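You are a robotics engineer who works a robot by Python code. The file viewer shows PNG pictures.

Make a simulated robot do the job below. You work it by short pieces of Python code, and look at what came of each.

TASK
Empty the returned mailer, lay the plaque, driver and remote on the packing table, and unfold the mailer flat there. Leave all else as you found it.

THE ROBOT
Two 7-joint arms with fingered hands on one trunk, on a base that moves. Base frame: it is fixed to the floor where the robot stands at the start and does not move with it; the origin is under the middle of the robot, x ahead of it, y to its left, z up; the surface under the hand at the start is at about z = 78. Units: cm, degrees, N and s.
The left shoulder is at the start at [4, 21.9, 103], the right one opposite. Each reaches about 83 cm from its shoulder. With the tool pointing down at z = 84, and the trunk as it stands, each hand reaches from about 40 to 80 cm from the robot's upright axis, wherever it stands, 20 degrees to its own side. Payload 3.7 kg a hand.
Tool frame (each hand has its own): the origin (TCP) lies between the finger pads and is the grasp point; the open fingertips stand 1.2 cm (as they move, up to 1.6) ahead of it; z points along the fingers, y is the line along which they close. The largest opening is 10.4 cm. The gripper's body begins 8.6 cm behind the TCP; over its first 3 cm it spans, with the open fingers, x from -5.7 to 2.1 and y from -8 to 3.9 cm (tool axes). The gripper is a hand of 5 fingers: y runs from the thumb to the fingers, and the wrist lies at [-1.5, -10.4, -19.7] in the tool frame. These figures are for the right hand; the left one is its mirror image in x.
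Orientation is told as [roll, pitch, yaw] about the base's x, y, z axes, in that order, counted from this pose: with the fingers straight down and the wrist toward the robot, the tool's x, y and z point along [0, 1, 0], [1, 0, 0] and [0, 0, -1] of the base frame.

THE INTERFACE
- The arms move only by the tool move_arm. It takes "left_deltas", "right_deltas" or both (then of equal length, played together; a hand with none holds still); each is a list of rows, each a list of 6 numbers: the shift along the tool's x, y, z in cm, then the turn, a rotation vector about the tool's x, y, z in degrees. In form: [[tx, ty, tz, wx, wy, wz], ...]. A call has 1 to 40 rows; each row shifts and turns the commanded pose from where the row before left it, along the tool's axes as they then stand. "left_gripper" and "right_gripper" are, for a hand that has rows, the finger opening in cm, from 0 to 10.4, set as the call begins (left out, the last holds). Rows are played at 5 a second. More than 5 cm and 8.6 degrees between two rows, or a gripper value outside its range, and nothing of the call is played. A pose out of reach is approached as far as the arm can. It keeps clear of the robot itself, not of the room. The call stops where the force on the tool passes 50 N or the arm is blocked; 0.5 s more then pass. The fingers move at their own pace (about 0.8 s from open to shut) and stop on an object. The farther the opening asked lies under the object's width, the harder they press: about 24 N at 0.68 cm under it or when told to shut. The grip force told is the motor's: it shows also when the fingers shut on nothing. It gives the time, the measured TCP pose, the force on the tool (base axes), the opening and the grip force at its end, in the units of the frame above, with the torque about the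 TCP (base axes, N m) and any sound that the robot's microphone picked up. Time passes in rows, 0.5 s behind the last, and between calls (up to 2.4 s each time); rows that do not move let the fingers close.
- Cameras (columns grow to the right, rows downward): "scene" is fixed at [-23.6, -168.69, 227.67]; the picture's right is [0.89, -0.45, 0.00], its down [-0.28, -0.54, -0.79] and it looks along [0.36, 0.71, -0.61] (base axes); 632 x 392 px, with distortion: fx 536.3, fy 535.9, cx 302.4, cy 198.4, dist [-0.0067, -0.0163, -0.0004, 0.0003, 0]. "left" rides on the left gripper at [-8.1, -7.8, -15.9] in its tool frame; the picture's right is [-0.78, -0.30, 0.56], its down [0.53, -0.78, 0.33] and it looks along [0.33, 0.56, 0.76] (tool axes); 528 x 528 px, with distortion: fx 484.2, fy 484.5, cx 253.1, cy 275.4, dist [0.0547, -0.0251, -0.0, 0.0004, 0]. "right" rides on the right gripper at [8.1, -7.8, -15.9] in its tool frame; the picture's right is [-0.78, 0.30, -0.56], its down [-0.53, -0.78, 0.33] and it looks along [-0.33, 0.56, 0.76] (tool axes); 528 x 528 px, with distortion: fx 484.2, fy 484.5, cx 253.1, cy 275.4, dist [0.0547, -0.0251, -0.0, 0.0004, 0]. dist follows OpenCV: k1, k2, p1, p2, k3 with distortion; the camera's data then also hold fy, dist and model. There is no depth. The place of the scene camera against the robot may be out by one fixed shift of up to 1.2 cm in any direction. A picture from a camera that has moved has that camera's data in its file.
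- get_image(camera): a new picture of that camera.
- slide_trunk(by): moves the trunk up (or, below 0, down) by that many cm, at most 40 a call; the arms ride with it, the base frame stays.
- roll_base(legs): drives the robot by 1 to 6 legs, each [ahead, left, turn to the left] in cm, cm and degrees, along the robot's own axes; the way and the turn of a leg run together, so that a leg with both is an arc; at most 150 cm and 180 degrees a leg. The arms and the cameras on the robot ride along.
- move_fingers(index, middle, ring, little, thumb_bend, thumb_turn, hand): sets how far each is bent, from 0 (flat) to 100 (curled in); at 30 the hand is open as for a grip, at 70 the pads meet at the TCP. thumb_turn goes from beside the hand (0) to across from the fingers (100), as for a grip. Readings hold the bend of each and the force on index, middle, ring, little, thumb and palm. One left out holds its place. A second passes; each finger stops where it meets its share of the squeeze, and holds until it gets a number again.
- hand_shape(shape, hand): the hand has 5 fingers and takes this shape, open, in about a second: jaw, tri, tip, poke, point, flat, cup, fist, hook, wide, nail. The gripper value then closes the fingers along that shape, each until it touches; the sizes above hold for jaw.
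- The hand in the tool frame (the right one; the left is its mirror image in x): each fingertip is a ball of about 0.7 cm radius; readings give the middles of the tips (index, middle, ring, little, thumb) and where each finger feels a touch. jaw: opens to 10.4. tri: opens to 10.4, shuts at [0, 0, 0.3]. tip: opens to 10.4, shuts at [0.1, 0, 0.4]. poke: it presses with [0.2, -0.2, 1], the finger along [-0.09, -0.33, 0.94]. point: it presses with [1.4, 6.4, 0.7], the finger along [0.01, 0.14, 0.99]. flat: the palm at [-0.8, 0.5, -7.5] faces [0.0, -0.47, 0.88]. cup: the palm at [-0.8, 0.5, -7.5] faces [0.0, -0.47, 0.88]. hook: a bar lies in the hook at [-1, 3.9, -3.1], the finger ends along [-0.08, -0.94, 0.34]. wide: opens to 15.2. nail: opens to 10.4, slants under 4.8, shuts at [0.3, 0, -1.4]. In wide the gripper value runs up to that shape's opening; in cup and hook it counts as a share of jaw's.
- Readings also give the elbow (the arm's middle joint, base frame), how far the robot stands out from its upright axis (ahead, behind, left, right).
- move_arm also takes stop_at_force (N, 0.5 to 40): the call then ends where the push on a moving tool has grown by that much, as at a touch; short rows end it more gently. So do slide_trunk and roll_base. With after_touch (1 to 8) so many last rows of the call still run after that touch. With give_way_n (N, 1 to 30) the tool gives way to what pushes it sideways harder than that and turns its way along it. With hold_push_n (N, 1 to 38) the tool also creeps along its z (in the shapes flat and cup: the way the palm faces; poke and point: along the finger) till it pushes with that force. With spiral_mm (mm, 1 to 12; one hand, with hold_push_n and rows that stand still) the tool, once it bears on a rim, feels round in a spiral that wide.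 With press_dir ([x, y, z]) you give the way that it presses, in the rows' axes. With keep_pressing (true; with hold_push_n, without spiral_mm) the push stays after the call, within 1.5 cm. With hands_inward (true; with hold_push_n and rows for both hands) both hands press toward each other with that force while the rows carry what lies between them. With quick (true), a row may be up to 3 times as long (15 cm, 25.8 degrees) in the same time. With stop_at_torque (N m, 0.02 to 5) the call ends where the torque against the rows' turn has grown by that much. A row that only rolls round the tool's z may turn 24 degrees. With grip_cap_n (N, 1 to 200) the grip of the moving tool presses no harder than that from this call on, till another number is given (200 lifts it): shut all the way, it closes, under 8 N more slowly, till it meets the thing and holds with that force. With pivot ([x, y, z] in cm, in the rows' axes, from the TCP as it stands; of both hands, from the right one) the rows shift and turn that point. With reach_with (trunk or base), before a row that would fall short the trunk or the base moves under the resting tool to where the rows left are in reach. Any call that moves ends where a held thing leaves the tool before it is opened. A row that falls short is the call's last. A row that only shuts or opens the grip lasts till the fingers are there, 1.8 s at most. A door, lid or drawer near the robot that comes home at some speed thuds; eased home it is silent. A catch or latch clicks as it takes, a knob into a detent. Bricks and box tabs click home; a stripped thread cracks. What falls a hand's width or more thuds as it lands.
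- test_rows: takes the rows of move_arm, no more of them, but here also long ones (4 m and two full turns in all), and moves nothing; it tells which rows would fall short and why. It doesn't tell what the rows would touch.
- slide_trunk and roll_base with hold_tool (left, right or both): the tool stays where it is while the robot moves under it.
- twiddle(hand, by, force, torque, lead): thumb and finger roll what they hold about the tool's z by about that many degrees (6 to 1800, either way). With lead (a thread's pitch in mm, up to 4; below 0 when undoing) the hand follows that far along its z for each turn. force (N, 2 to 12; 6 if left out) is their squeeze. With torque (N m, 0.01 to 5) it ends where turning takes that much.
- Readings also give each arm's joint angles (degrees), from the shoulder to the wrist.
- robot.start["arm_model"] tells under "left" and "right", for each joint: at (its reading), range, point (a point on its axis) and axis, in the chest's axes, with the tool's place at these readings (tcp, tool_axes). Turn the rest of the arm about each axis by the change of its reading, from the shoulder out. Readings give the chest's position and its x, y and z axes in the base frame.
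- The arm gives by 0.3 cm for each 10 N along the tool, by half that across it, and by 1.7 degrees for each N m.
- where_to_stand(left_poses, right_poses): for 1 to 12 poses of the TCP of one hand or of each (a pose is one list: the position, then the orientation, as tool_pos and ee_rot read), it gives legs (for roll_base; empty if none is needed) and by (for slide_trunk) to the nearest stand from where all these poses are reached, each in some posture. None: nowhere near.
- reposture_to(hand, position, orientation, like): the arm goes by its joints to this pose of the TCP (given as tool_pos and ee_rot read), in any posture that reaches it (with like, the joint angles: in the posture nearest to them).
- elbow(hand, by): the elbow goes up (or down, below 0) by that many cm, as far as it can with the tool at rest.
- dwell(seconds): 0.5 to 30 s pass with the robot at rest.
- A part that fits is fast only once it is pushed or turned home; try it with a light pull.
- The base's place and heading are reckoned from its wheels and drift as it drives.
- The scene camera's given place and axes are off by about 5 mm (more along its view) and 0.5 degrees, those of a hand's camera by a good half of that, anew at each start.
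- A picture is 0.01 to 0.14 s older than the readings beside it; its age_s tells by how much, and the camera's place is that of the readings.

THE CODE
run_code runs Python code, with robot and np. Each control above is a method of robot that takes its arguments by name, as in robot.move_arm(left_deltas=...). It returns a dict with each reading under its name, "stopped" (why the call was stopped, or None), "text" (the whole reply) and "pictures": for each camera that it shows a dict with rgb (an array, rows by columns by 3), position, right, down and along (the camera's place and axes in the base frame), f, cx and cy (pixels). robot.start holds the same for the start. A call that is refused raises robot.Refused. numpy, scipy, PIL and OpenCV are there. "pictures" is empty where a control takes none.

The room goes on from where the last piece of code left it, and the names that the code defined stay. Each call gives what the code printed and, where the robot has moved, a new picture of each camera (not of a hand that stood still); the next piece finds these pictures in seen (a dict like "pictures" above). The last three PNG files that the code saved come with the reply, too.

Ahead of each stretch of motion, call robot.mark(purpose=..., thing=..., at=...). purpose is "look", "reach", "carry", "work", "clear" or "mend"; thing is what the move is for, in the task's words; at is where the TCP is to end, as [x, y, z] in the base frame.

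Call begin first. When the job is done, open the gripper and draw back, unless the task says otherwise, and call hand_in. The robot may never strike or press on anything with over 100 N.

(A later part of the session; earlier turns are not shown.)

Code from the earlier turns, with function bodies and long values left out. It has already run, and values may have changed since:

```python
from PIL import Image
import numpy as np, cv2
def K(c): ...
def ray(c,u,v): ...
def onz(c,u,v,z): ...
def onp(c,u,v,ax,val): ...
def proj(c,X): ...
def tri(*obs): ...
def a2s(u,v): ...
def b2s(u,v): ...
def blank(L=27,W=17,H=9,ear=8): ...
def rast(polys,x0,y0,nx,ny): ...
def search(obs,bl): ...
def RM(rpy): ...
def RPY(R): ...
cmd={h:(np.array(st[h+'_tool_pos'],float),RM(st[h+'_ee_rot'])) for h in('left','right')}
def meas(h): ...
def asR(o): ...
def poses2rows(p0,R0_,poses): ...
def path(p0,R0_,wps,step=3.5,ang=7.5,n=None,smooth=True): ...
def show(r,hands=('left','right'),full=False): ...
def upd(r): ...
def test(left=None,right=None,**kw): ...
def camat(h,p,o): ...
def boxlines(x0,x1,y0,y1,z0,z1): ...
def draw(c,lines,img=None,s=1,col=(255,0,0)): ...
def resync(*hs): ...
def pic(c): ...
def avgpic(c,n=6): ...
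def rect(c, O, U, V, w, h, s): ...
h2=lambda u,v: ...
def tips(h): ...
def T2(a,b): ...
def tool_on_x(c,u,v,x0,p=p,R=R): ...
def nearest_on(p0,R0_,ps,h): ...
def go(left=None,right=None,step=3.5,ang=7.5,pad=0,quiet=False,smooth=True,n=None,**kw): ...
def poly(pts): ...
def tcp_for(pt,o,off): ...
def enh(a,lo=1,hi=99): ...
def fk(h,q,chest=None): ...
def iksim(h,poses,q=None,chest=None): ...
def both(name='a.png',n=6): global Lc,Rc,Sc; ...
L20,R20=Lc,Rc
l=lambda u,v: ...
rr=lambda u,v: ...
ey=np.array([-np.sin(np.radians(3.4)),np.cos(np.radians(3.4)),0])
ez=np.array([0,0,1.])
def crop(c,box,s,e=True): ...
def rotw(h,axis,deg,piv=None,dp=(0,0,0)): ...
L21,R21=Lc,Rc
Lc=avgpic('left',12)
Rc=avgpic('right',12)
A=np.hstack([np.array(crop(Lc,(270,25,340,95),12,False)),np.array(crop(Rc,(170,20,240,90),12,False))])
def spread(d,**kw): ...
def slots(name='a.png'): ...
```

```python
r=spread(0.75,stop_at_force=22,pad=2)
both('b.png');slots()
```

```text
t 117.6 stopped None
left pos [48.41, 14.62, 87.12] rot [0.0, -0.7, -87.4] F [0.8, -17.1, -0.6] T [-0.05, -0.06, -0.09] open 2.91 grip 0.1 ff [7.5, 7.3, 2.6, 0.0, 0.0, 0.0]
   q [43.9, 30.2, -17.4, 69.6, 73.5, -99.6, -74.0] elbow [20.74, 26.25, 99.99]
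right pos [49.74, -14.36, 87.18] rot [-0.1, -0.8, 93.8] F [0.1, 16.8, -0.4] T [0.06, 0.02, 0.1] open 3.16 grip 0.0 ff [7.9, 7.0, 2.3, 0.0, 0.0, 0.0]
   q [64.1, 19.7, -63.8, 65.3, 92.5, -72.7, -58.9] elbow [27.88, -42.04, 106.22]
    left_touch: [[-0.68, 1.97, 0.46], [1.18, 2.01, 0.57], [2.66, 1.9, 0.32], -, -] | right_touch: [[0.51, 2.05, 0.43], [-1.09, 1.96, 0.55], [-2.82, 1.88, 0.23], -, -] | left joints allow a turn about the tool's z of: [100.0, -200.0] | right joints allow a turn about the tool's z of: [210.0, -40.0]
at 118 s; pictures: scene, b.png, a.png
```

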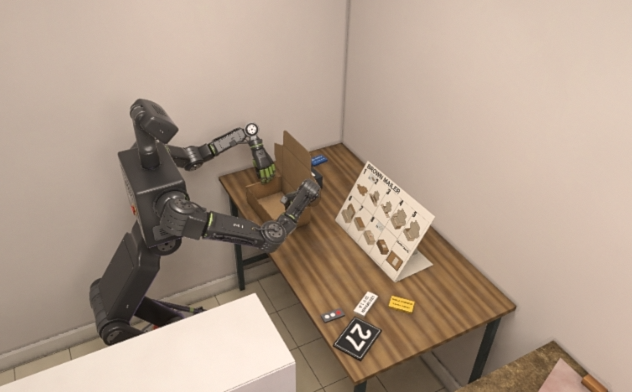

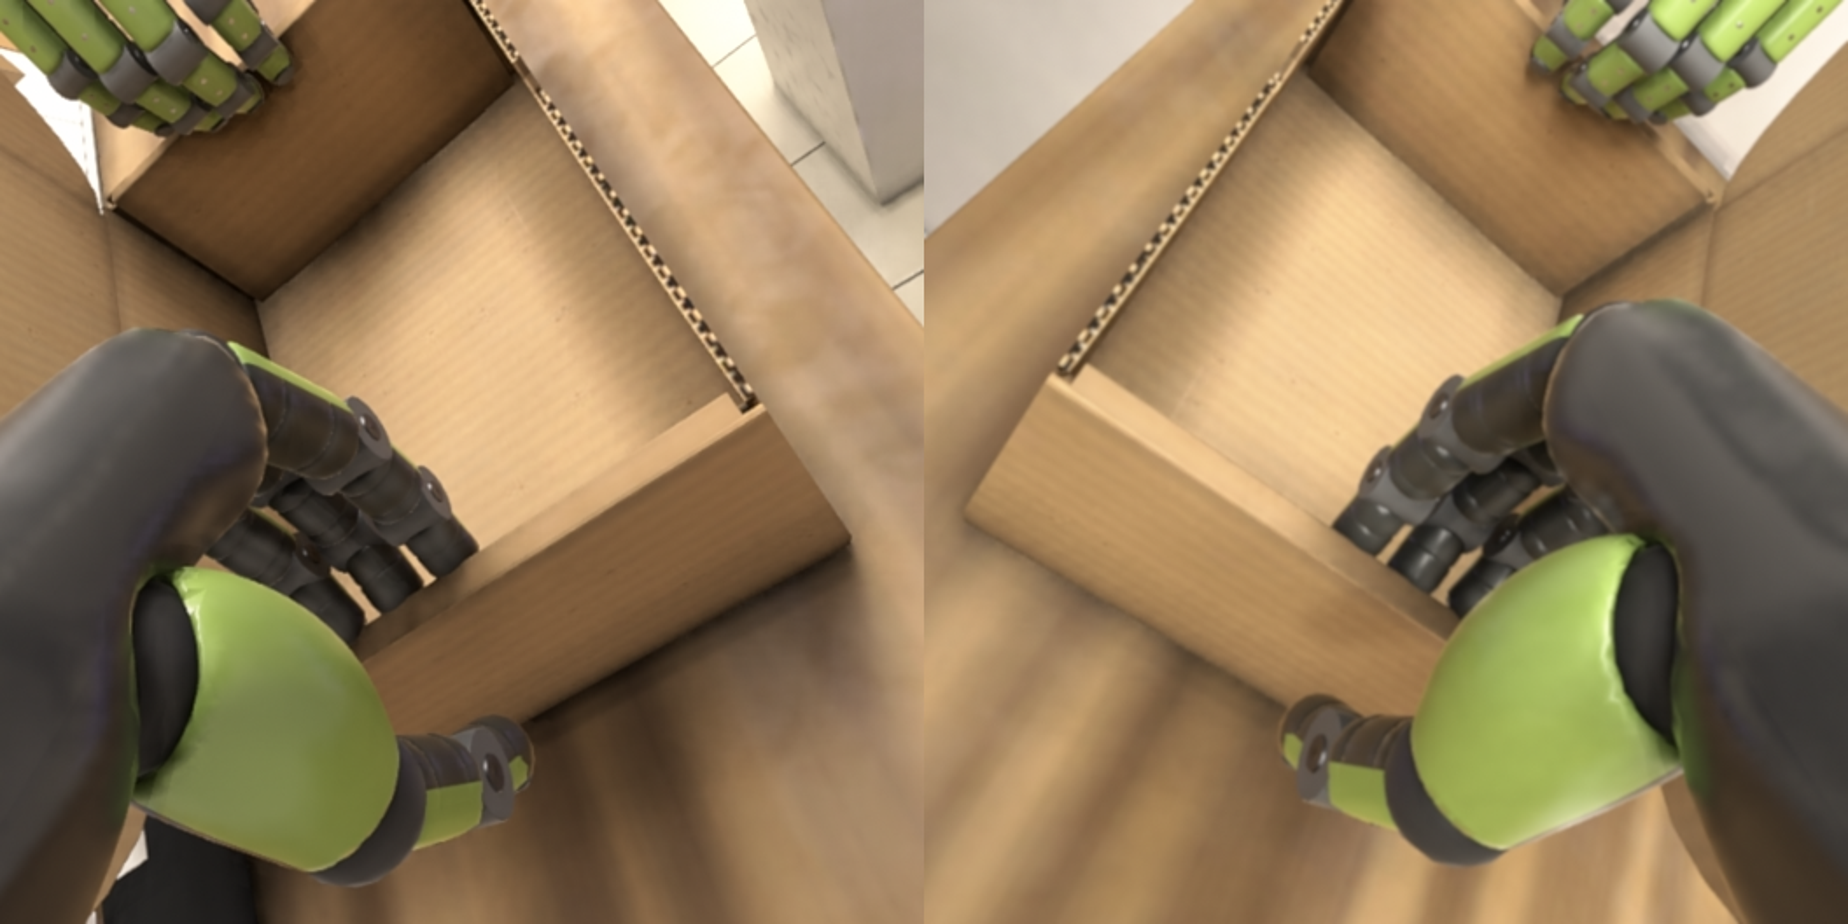

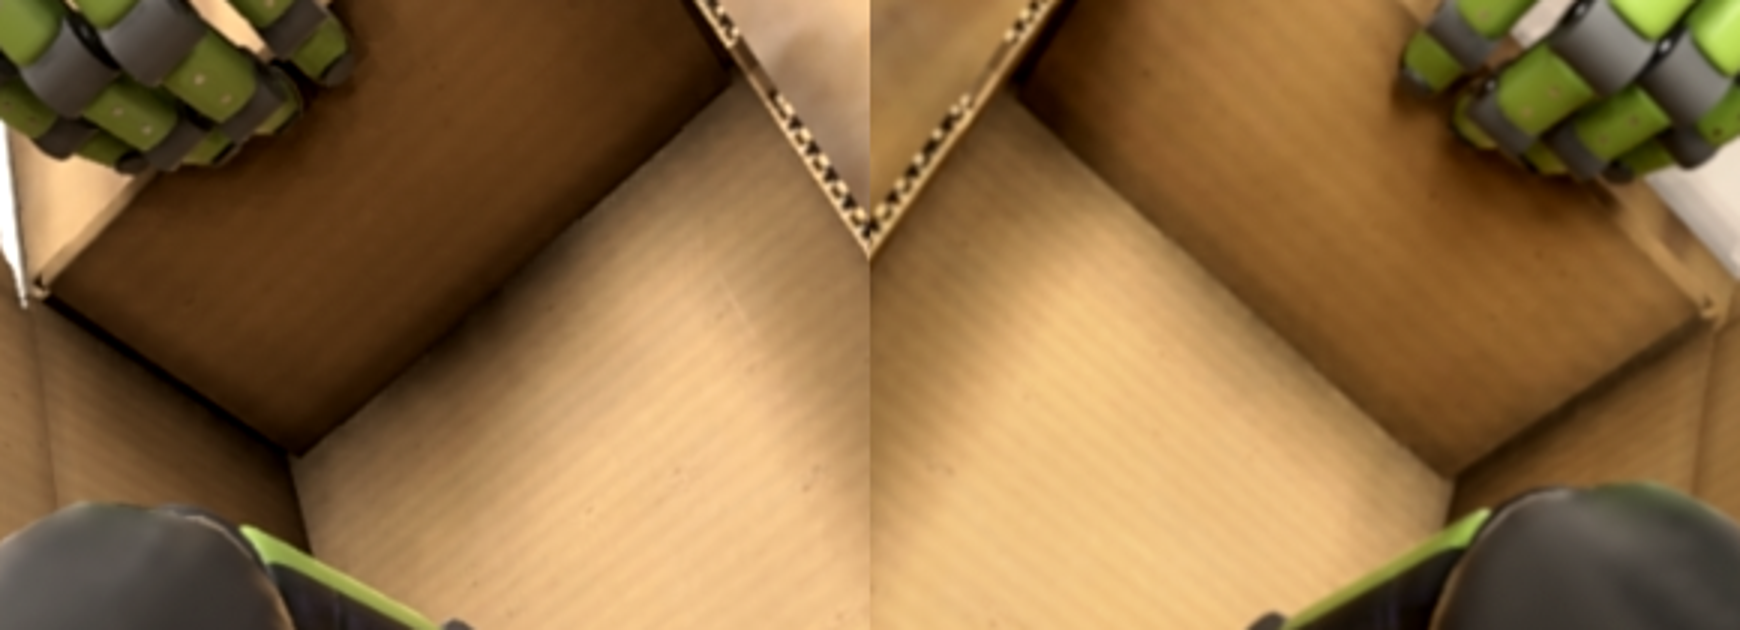

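```python
L22=avgpic('left',12);R22=avgpic('right',12)
def rc(c,pt,w=3.0,s=130,z=87.05):
    return rect(c,(pt[0]+w/2,pt[1]+w/2,z),(0,-1,0),(-1,0,0),w,w,s)
rowsL=[rc(c,(40.6,12.3)) for c in(L20,L21,L22)];rowsR=[rc(c,(42,-13.3)) for c in(R20,R21,R22)]
Image.fromarray(np.vstack([np.hstack(rowsL),np.hstack(rowsR)])).save('a.png')
```

```text
at 118 s; pictures: a.png
```

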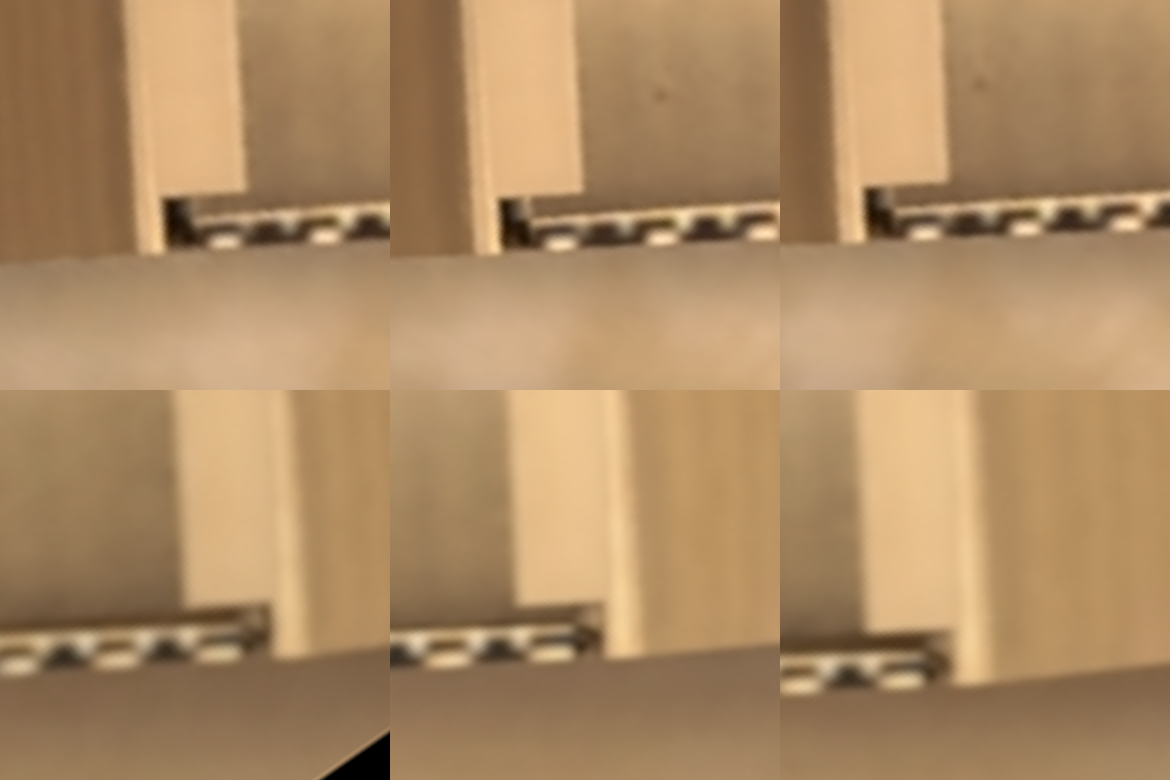

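```python
r=spread(0.85,stop_at_force=18,pad=2)
both('b.png');slots()
```

```text
t 119.7 stopped None
left pos [48.25, 14.86, 87.32] rot [0.3, -1.5, -87.8] F [1.0, -32.6, 1.0] T [-0.12, -0.09, -0.21] open 2.99 grip 0.0 ff [14.0, 13.7, 5.0, 0.0, 0.1, 0.0]
   q [43.8, 30.4, -17.2, 69.4, 74.2, -99.6, -74.6] elbow [20.48, 26.53, 99.6]
right pos [49.67, -14.5, 87.42] rot [-0.4, -1.3, 94.4] F [-1.7, 32.7, -0.5] T [0.09, -0.02, 0.12] open 3.26 grip 0.1 ff [14.8, 12.7, 4.6, 0.0, 0.0, 0.0]
   q [63.9, 20.1, -63.4, 65.7, 93.1, -72.8, -59.7] elbow [27.62, -42.01, 106.0]
    left_touch: [[-0.53, 2.06, 0.51], [1.26, 2.1, 0.53], [2.74, 2.07, 0.3], -, -] | right_touch: [[0.71, 2.09, 0.38], [-1.14, 2.03, 0.42], [-2.73, 1.9, 0.3], -, -] | left joints allow a turn about the tool's z of: [100.0, -210.0] | right joints allow a turn about the tool's z of: [210.0, -40.0]
at 120 s; pictures: scene, b.png, a.png
```

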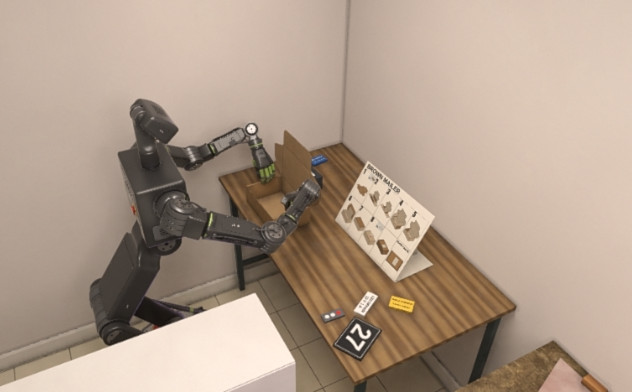

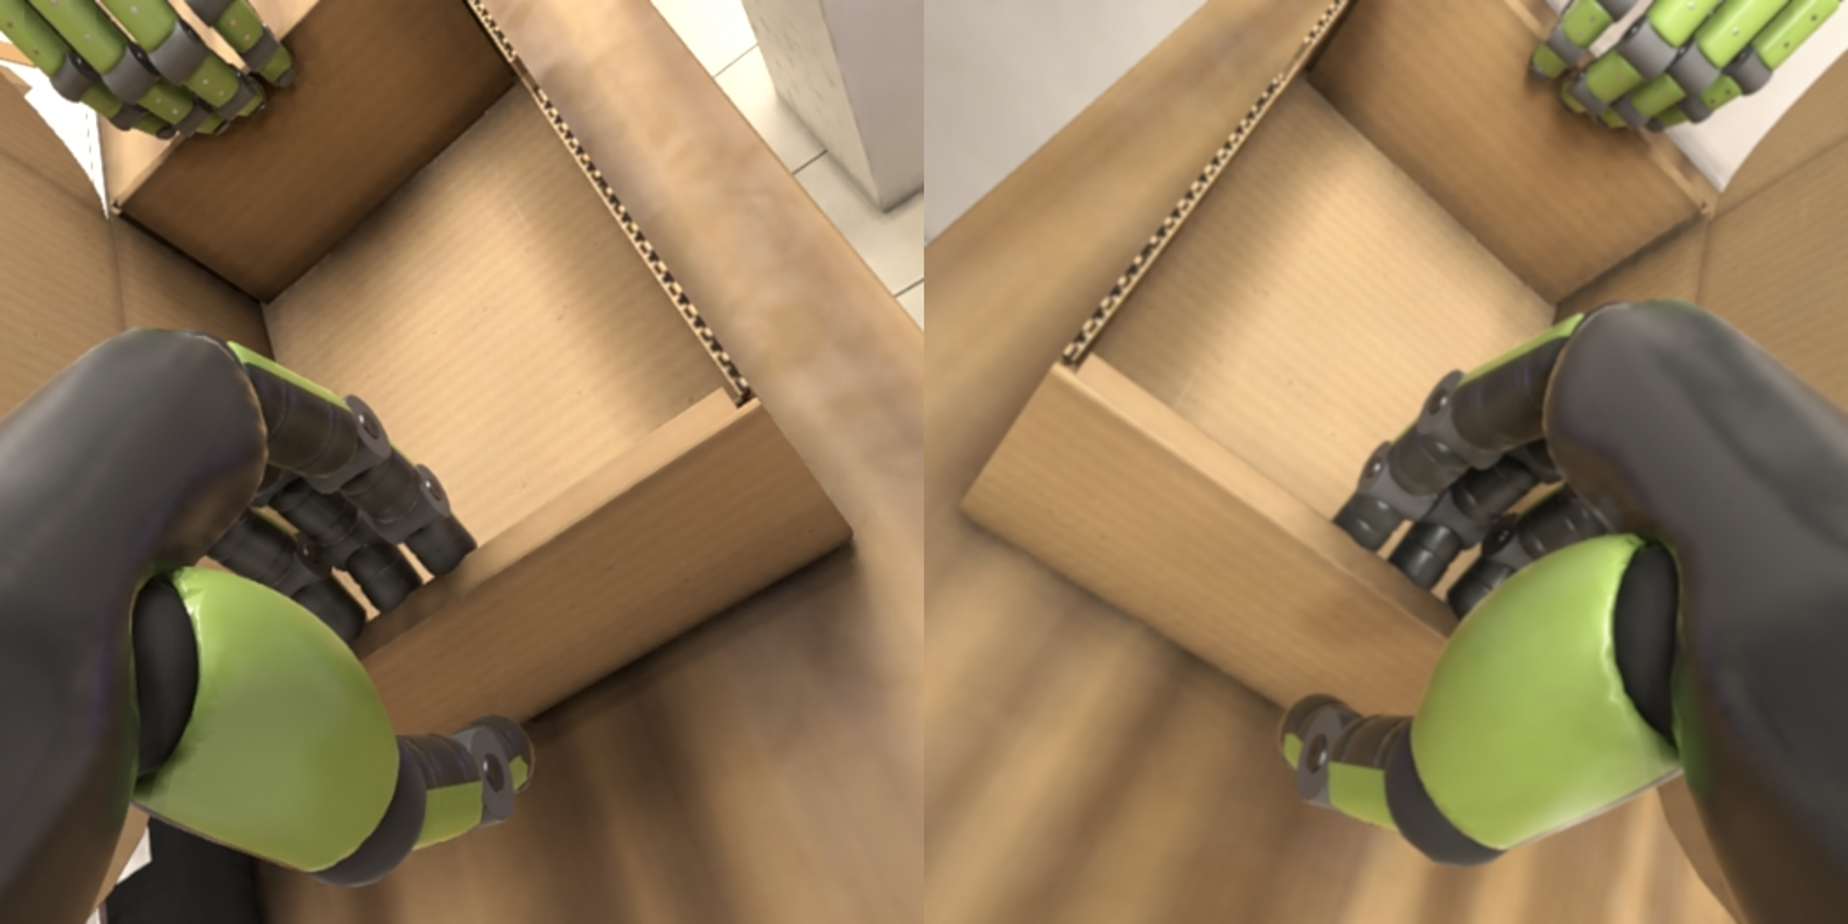

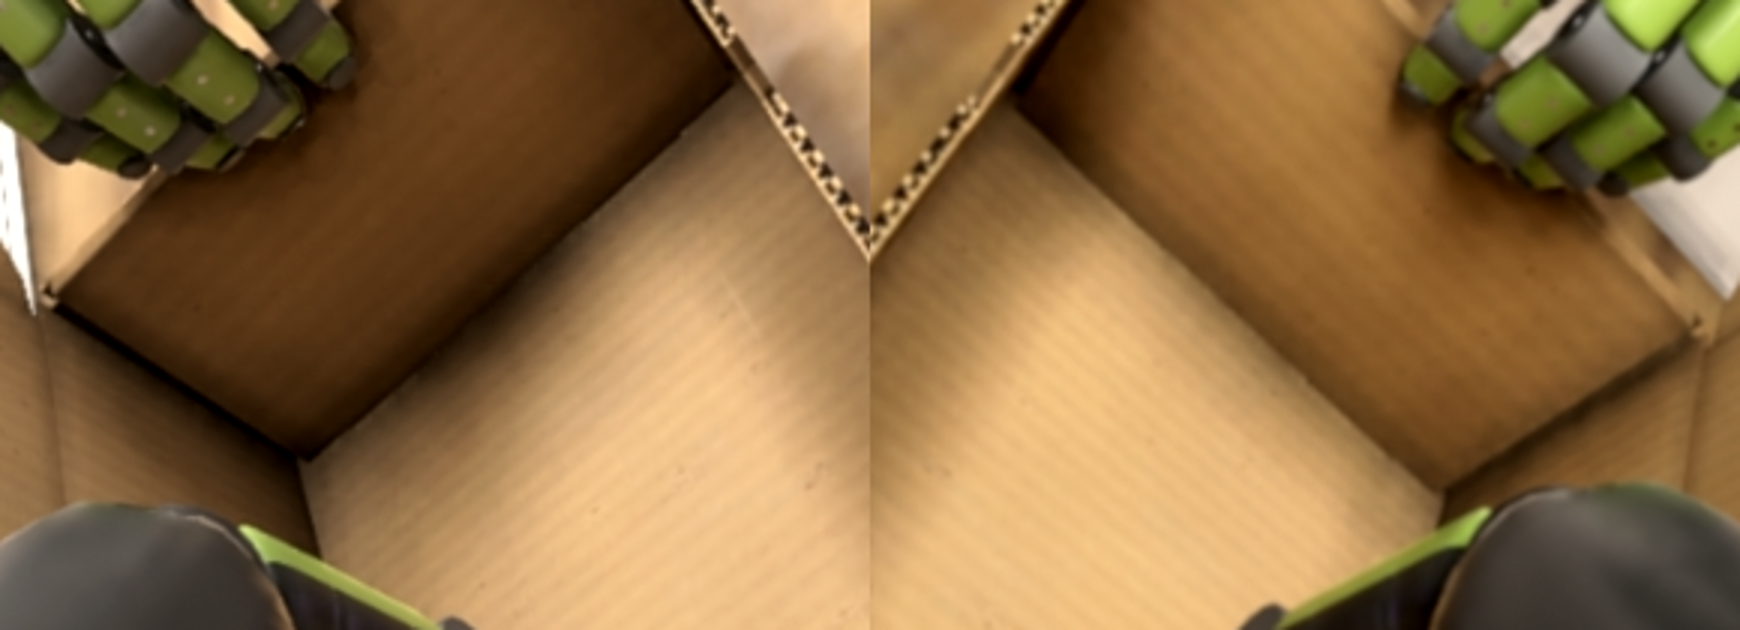

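```python
r=spread(-2.3,quiet=True) if False else go(left=[(cmd['left'][0]-2.3*ey,None)],right=[(cmd['right'][0]+2.3*ey,None)],step=0.8,quiet=True)
robot.mark(purpose='reach',thing='floor of the mailer',at=[48.8,3,78])
r=go(left=[((48.55,13.2,90),None,2),((48.6,4.5,91),(0,4,-86.6))],right=[((49.75,-13.75,86.5),None),((49.75,-13.75,84.4),None)],quiet=True)
r=robot.hand_shape(shape='wide',hand='left');upd(r);print(r['left_fingertips'])
r=go(left=[((48.6,2.3,88),(0,5,-86.6)),((48.6,2.3,79.8),None)],step=2.5,stop_at_force=6)
print(tips('left'),tips('right'))
both()
```

```text
[[-0.62, 8.19, -1.38], [1.11, 7.81, -0.95], [2.78, 7.81, -1.28], [4.63, 7.39, -3.31], [0.11, -8.14, -1.3]]
t 128.4 stopped None
left pos [48.3, 2.4, 79.7] rot [0.2, 4.8, -86.7] F [-0.3, 0.0, -0.4] T [0.0, 0.0, 0.02] open 15.14 grip 0.0 ff [0.0, 0.0, 0.1, 0.0, 0.1, 0.1]
   q [40.7, 18.2, -28.6, 70.5, 61.3, -87.6, -65.2] elbow [21.02, 19.83, 96.52]
    left joints allow a turn about the tool's z of: [60.0, -140.0]
[[48.15 -5.9  80.39]
 [49.88 -5.88 80.29]
 [51.55 -5.82 80.82]
 [53.32 -5.41 82.87]
 [47.79 10.6  81.88]] [[ 49.1  -11.61  83.74]
 [ 50.7  -11.44  83.76]
 [ 52.43 -11.27  84.17]
 [ 53.96 -10.99  85.45]
 [ 49.95 -15.99  83.81]]
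at 128 s; pictures: scene, right, left, a.png
```

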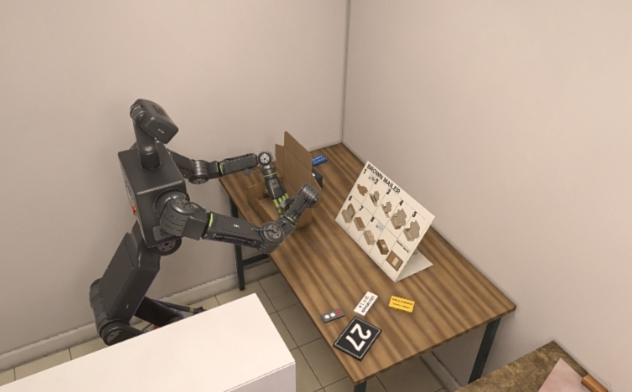

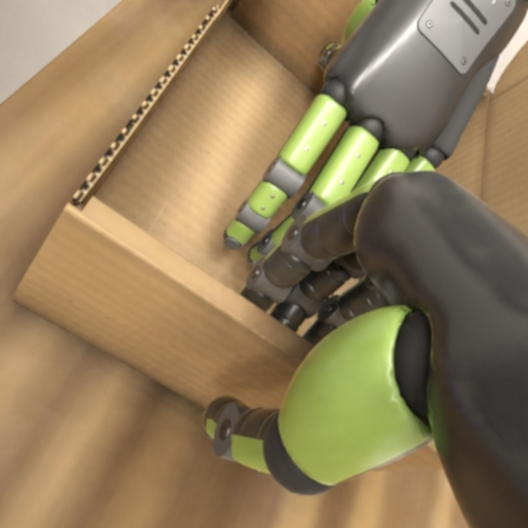

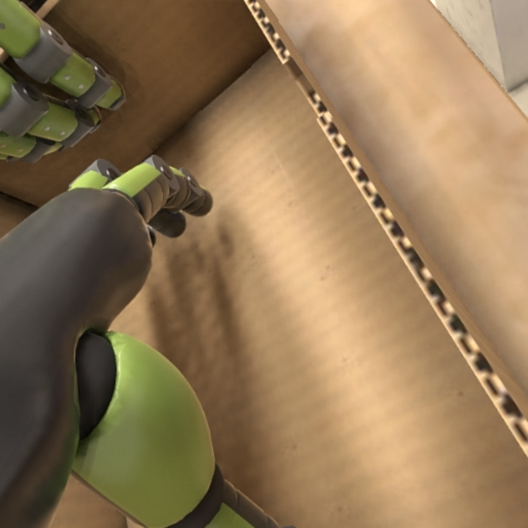

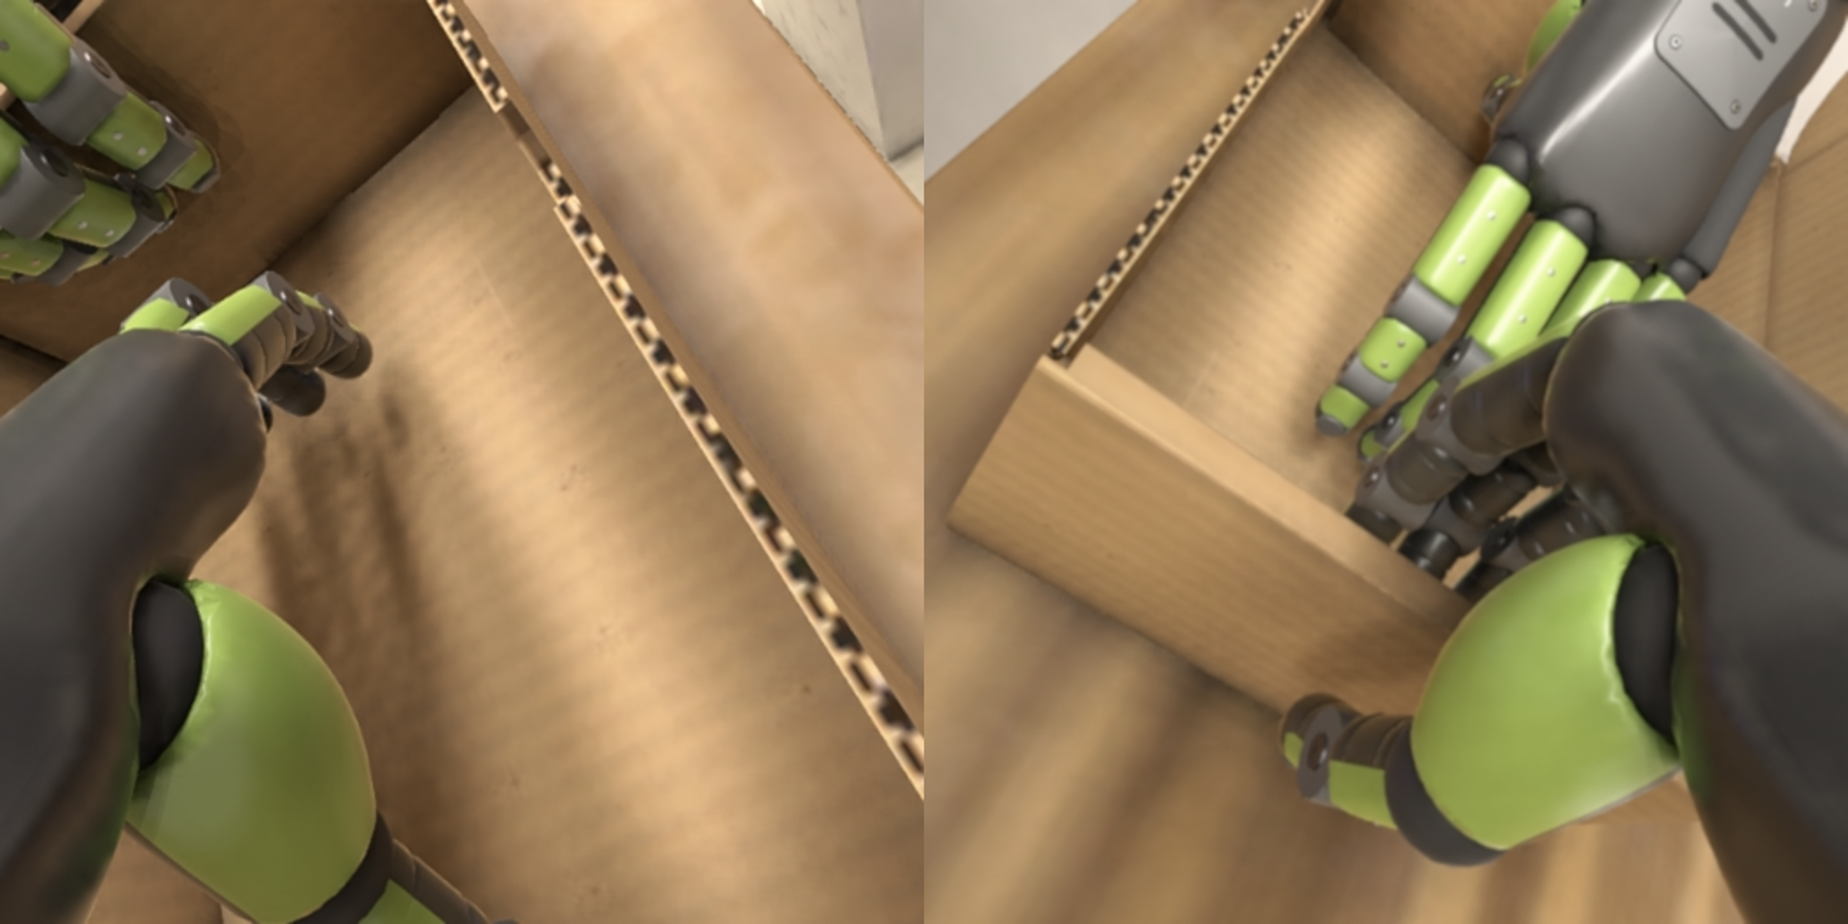

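```python
r=go(left=[((48.6,3.0,79.0),None,0.8),((48.6,3.0,77.9),None,0.3)],stop_at_force=5,quiet=True)
robot.mark(purpose='work',thing='right inner wall of the mailer',at=[49.8,-15,87])
cmdL0=cmd['left']
r=robot.move_arm(left_deltas=[[0]*6]*6,hold_push_n=30,keep_pressing=True);upd(r);show(r,('left',));print(tips('left'))
r=go(right=[(cmd['right'][0]-1.5*ey,None)],step=0.3,pad=2,quiet=True);show(r)
both()
```

```text
t 132.0 stopped None
left pos [48.65, 3.09, 77.53] rot [1.1, 0.4, -86.7] F [-3.5, 7.0, 27.5] T [-2.12, -0.34, -0.04] open 15.17 grip 0.1 ff [1.0, 25.2, 0.1, 0.0, 3.8, 0.0]
   q [39.3, 18.1, -26.5, 64.9, 64.4, -83.5, -72.4] elbow [20.69, 20.0, 95.92]
    left_touch: [[-0.57, 8.28, -0.77], [0.71, 8.82, -0.75], -, -, [-0.38, -9.16, -1.6]] | left joints allow a turn about the tool's z of: [40.0, -130.0]
[[48.5  -5.25 78.94]
 [50.06 -5.27 78.93]
 [51.87 -5.02 79.34]
 [53.6  -4.45 81.38]
 [48.12 11.4  79.05]]
t 133.9 stopped None
left pos [48.93, 2.75, 77.36] rot [1.2, 0.0, -87.0] F [-0.2, -1.8, 26.4] T [-2.29, -0.34, -0.19] open 15.21 grip 0.1 ff [3.5, 22.8, 0.0, 0.1, 5.5, 0.0]
   q [39.4, 17.7, -26.6, 64.3, 64.6, -83.0, -73.0] elbow [20.88, 19.32, 95.87]
right pos [49.87, -14.95, 84.43] rot [-0.1, -0.2, 93.6] F [-0.5, 6.3, -0.7] T [0.0, 0.01, 0.02] open 3.25 grip 0.1 ff [3.0, 2.5, 1.0, 0.0, 0.0, 0.1]
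   q [61.7, 18.5, -63.3, 61.5, 91.1, -71.5, -62.4] elbow [27.05, -41.32, 104.48]
    left_touch: [[-0.59, 8.3, -1.01], [1.11, 9.33, -0.91], -, -, [0.0, -9.01, -1.61]] | right_touch: [[0.65, 1.79, 0.34], [-1.13, 1.85, 0.44], [-2.7, 1.7, -0.04], -, -] | right joints allow a turn about the tool's z of: [200.0, -40.0]
at 134 s; pictures: scene, right, left, a.png
```

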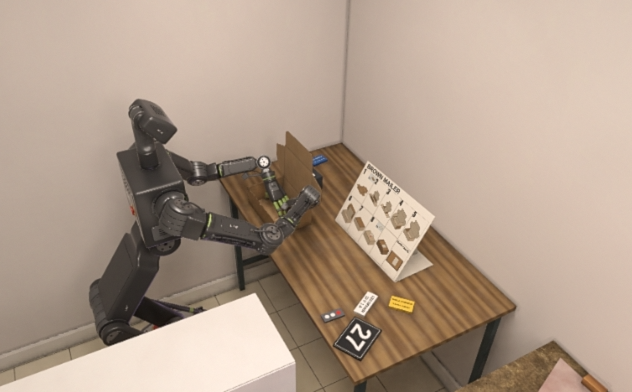

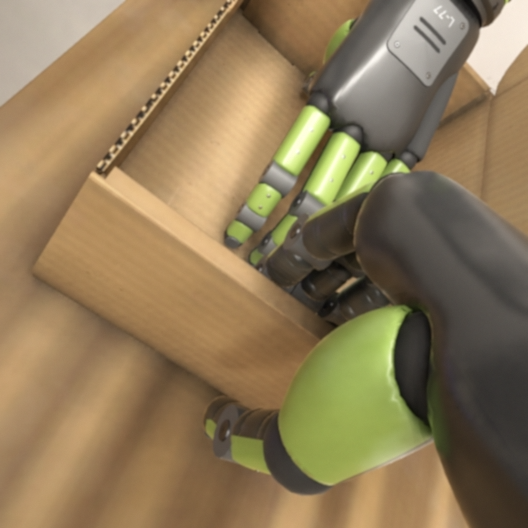

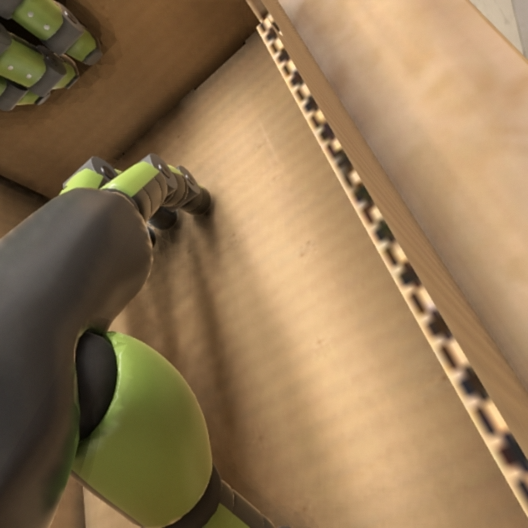

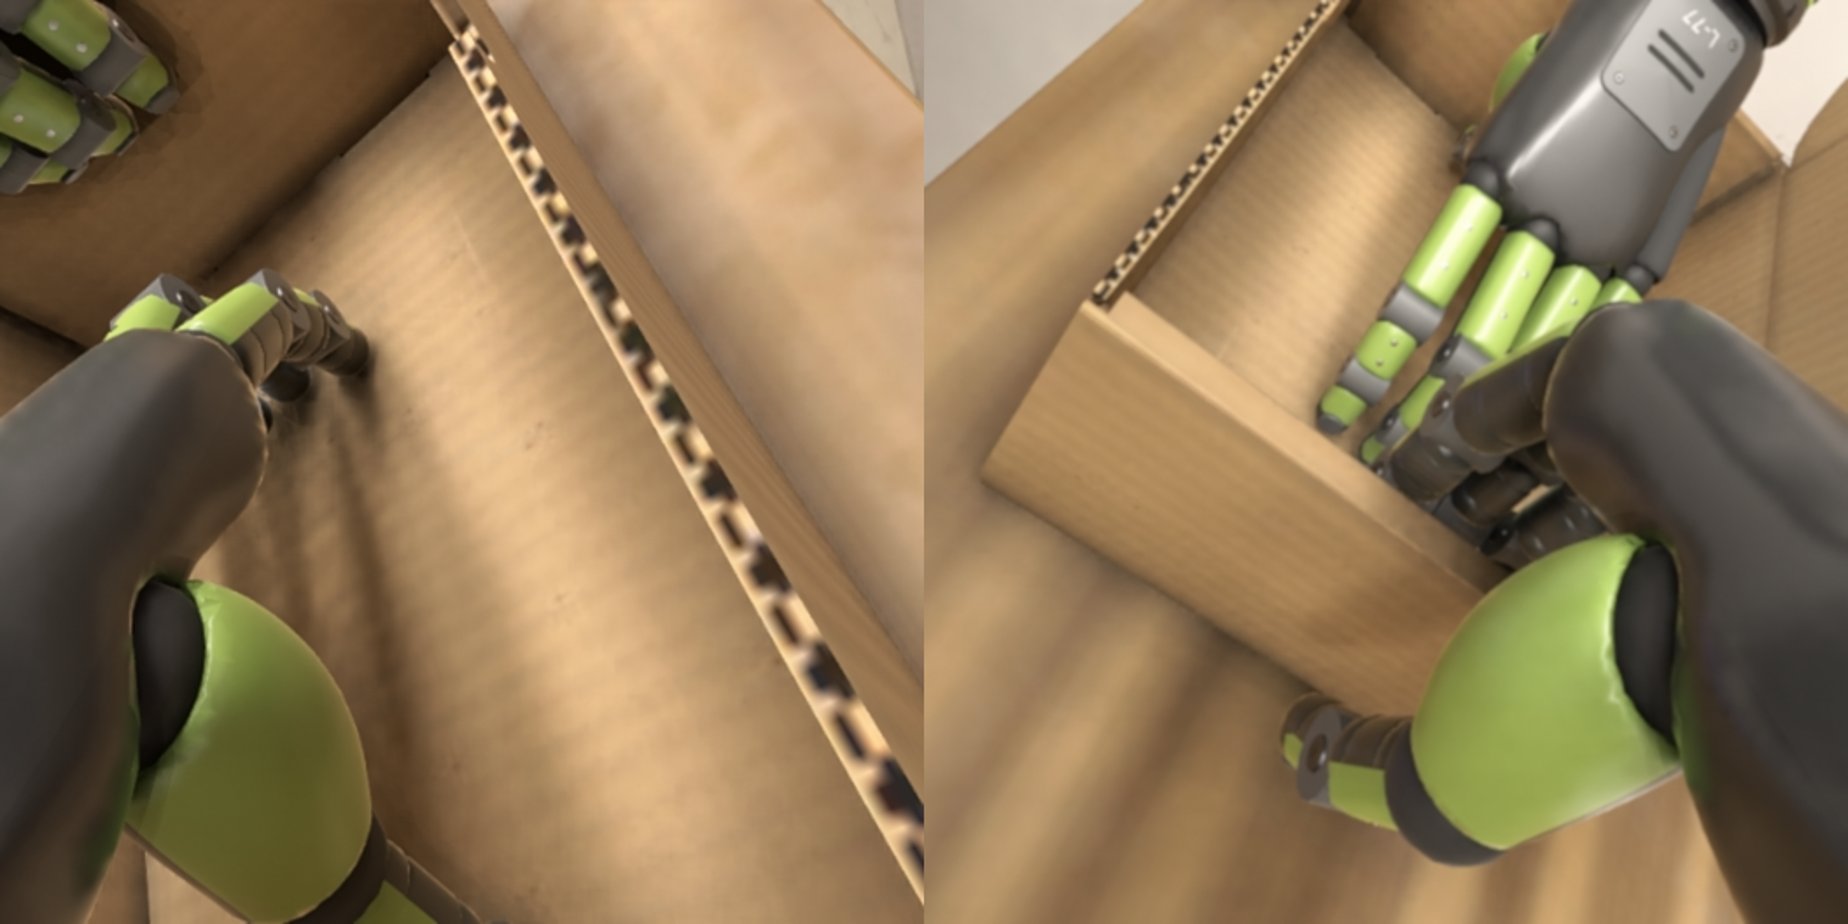

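```python
r=go(right=[(cmd['right'][0]-1.3*ey,None)],step=0.3,pad=2,quiet=True);show(r)
L23=avgpic('left');R23=avgpic('right')
r=go(right=[(cmd['right'][0]+1.8*ez,None)],step=0.45,quiet=True);show(r)
both()
Image.fromarray(np.vstack([np.hstack([np.array(crop(c,(60,0,300,190),3.5)) for c in (L23,Lc)]),np.hstack([np.array(crop(c,(60,90,300,280),3.5,False)) for c in (R23,Rc)])])).save('b.png')
```

```text
t 135.8 stopped None
left pos [49.08, 2.4, 77.29] rot [1.4, -0.2, -87.0] F [0.9, -10.5, 29.4] T [-2.08, -0.29, -0.1] open 15.21 grip 0.0 ff [3.9, 22.7, 0.0, 0.1, 6.6, 0.0]
   q [39.5, 17.3, -26.8, 64.2, 64.5, -82.7, -72.8] elbow [20.8, 19.73, 96.09]
right pos [49.82, -15.46, 84.52] rot [-0.3, -0.6, 93.9] F [1.0, 21.4, -2.2] T [0.04, 0.02, 0.12] open 3.24 grip 0.0 ff [9.5, 7.4, 3.9, 0.1, 0.0, 0.0]
   q [61.3, 19.5, -62.8, 62.2, 91.7, -71.7, -63.5] elbow [27.03, -42.16, 104.65]
    left_touch: [[-0.63, 8.28, -1.02], [1.02, 9.11, -0.85], -, -, [-0.32, -9.1, -1.62]] | right_touch: [[0.64, 2.03, 0.35], [-1.08, 2.01, 0.37], [-2.72, 1.85, -0.01], -, -] | right joints allow a turn about the tool's z of: [200.0, -40.0]
t 137.1 stopped None
left pos [49.02, 2.01, 77.49] rot [1.5, -0.3, -87.1] F [-0.5, -14.0, 32.4] T [-1.99, -0.35, -0.12] open 15.13 grip 0.0 ff [0.5, 28.8, 0.0, 0.0, 14.1, 0.0]
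   q [39.5, 17.2, -26.9, 64.6, 64.5, -82.8, -72.4] elbow [20.8, 19.73, 96.09]
right pos [49.76, -15.76, 85.56] rot [0.2, -0.1, 93.9] F [0.3, 17.8, -9.3] T [-0.09, 0.02, 0.05] open 2.98 grip 0.0 ff [9.3, 6.0, 2.2, 0.0, 0.0, 0.0]
   q [62.3, 20.0, -62.6, 63.6, 91.5, -73.2, -61.6] elbow [27.06, -42.08, 105.15]
    left_touch: [[-0.56, 8.25, -0.65], [0.8, 8.52, -0.62], -, -, [-0.31, -9.06, -1.59]] | right_touch: [[0.61, 1.86, 0.38], [-1.19, 1.74, 0.36], [-2.67, 1.57, 0.02], -, -] | right joints allow a turn about the tool's z of: [150.0, -40.0]
at 137 s; pictures: scene, right, left, a.png, b.png
```

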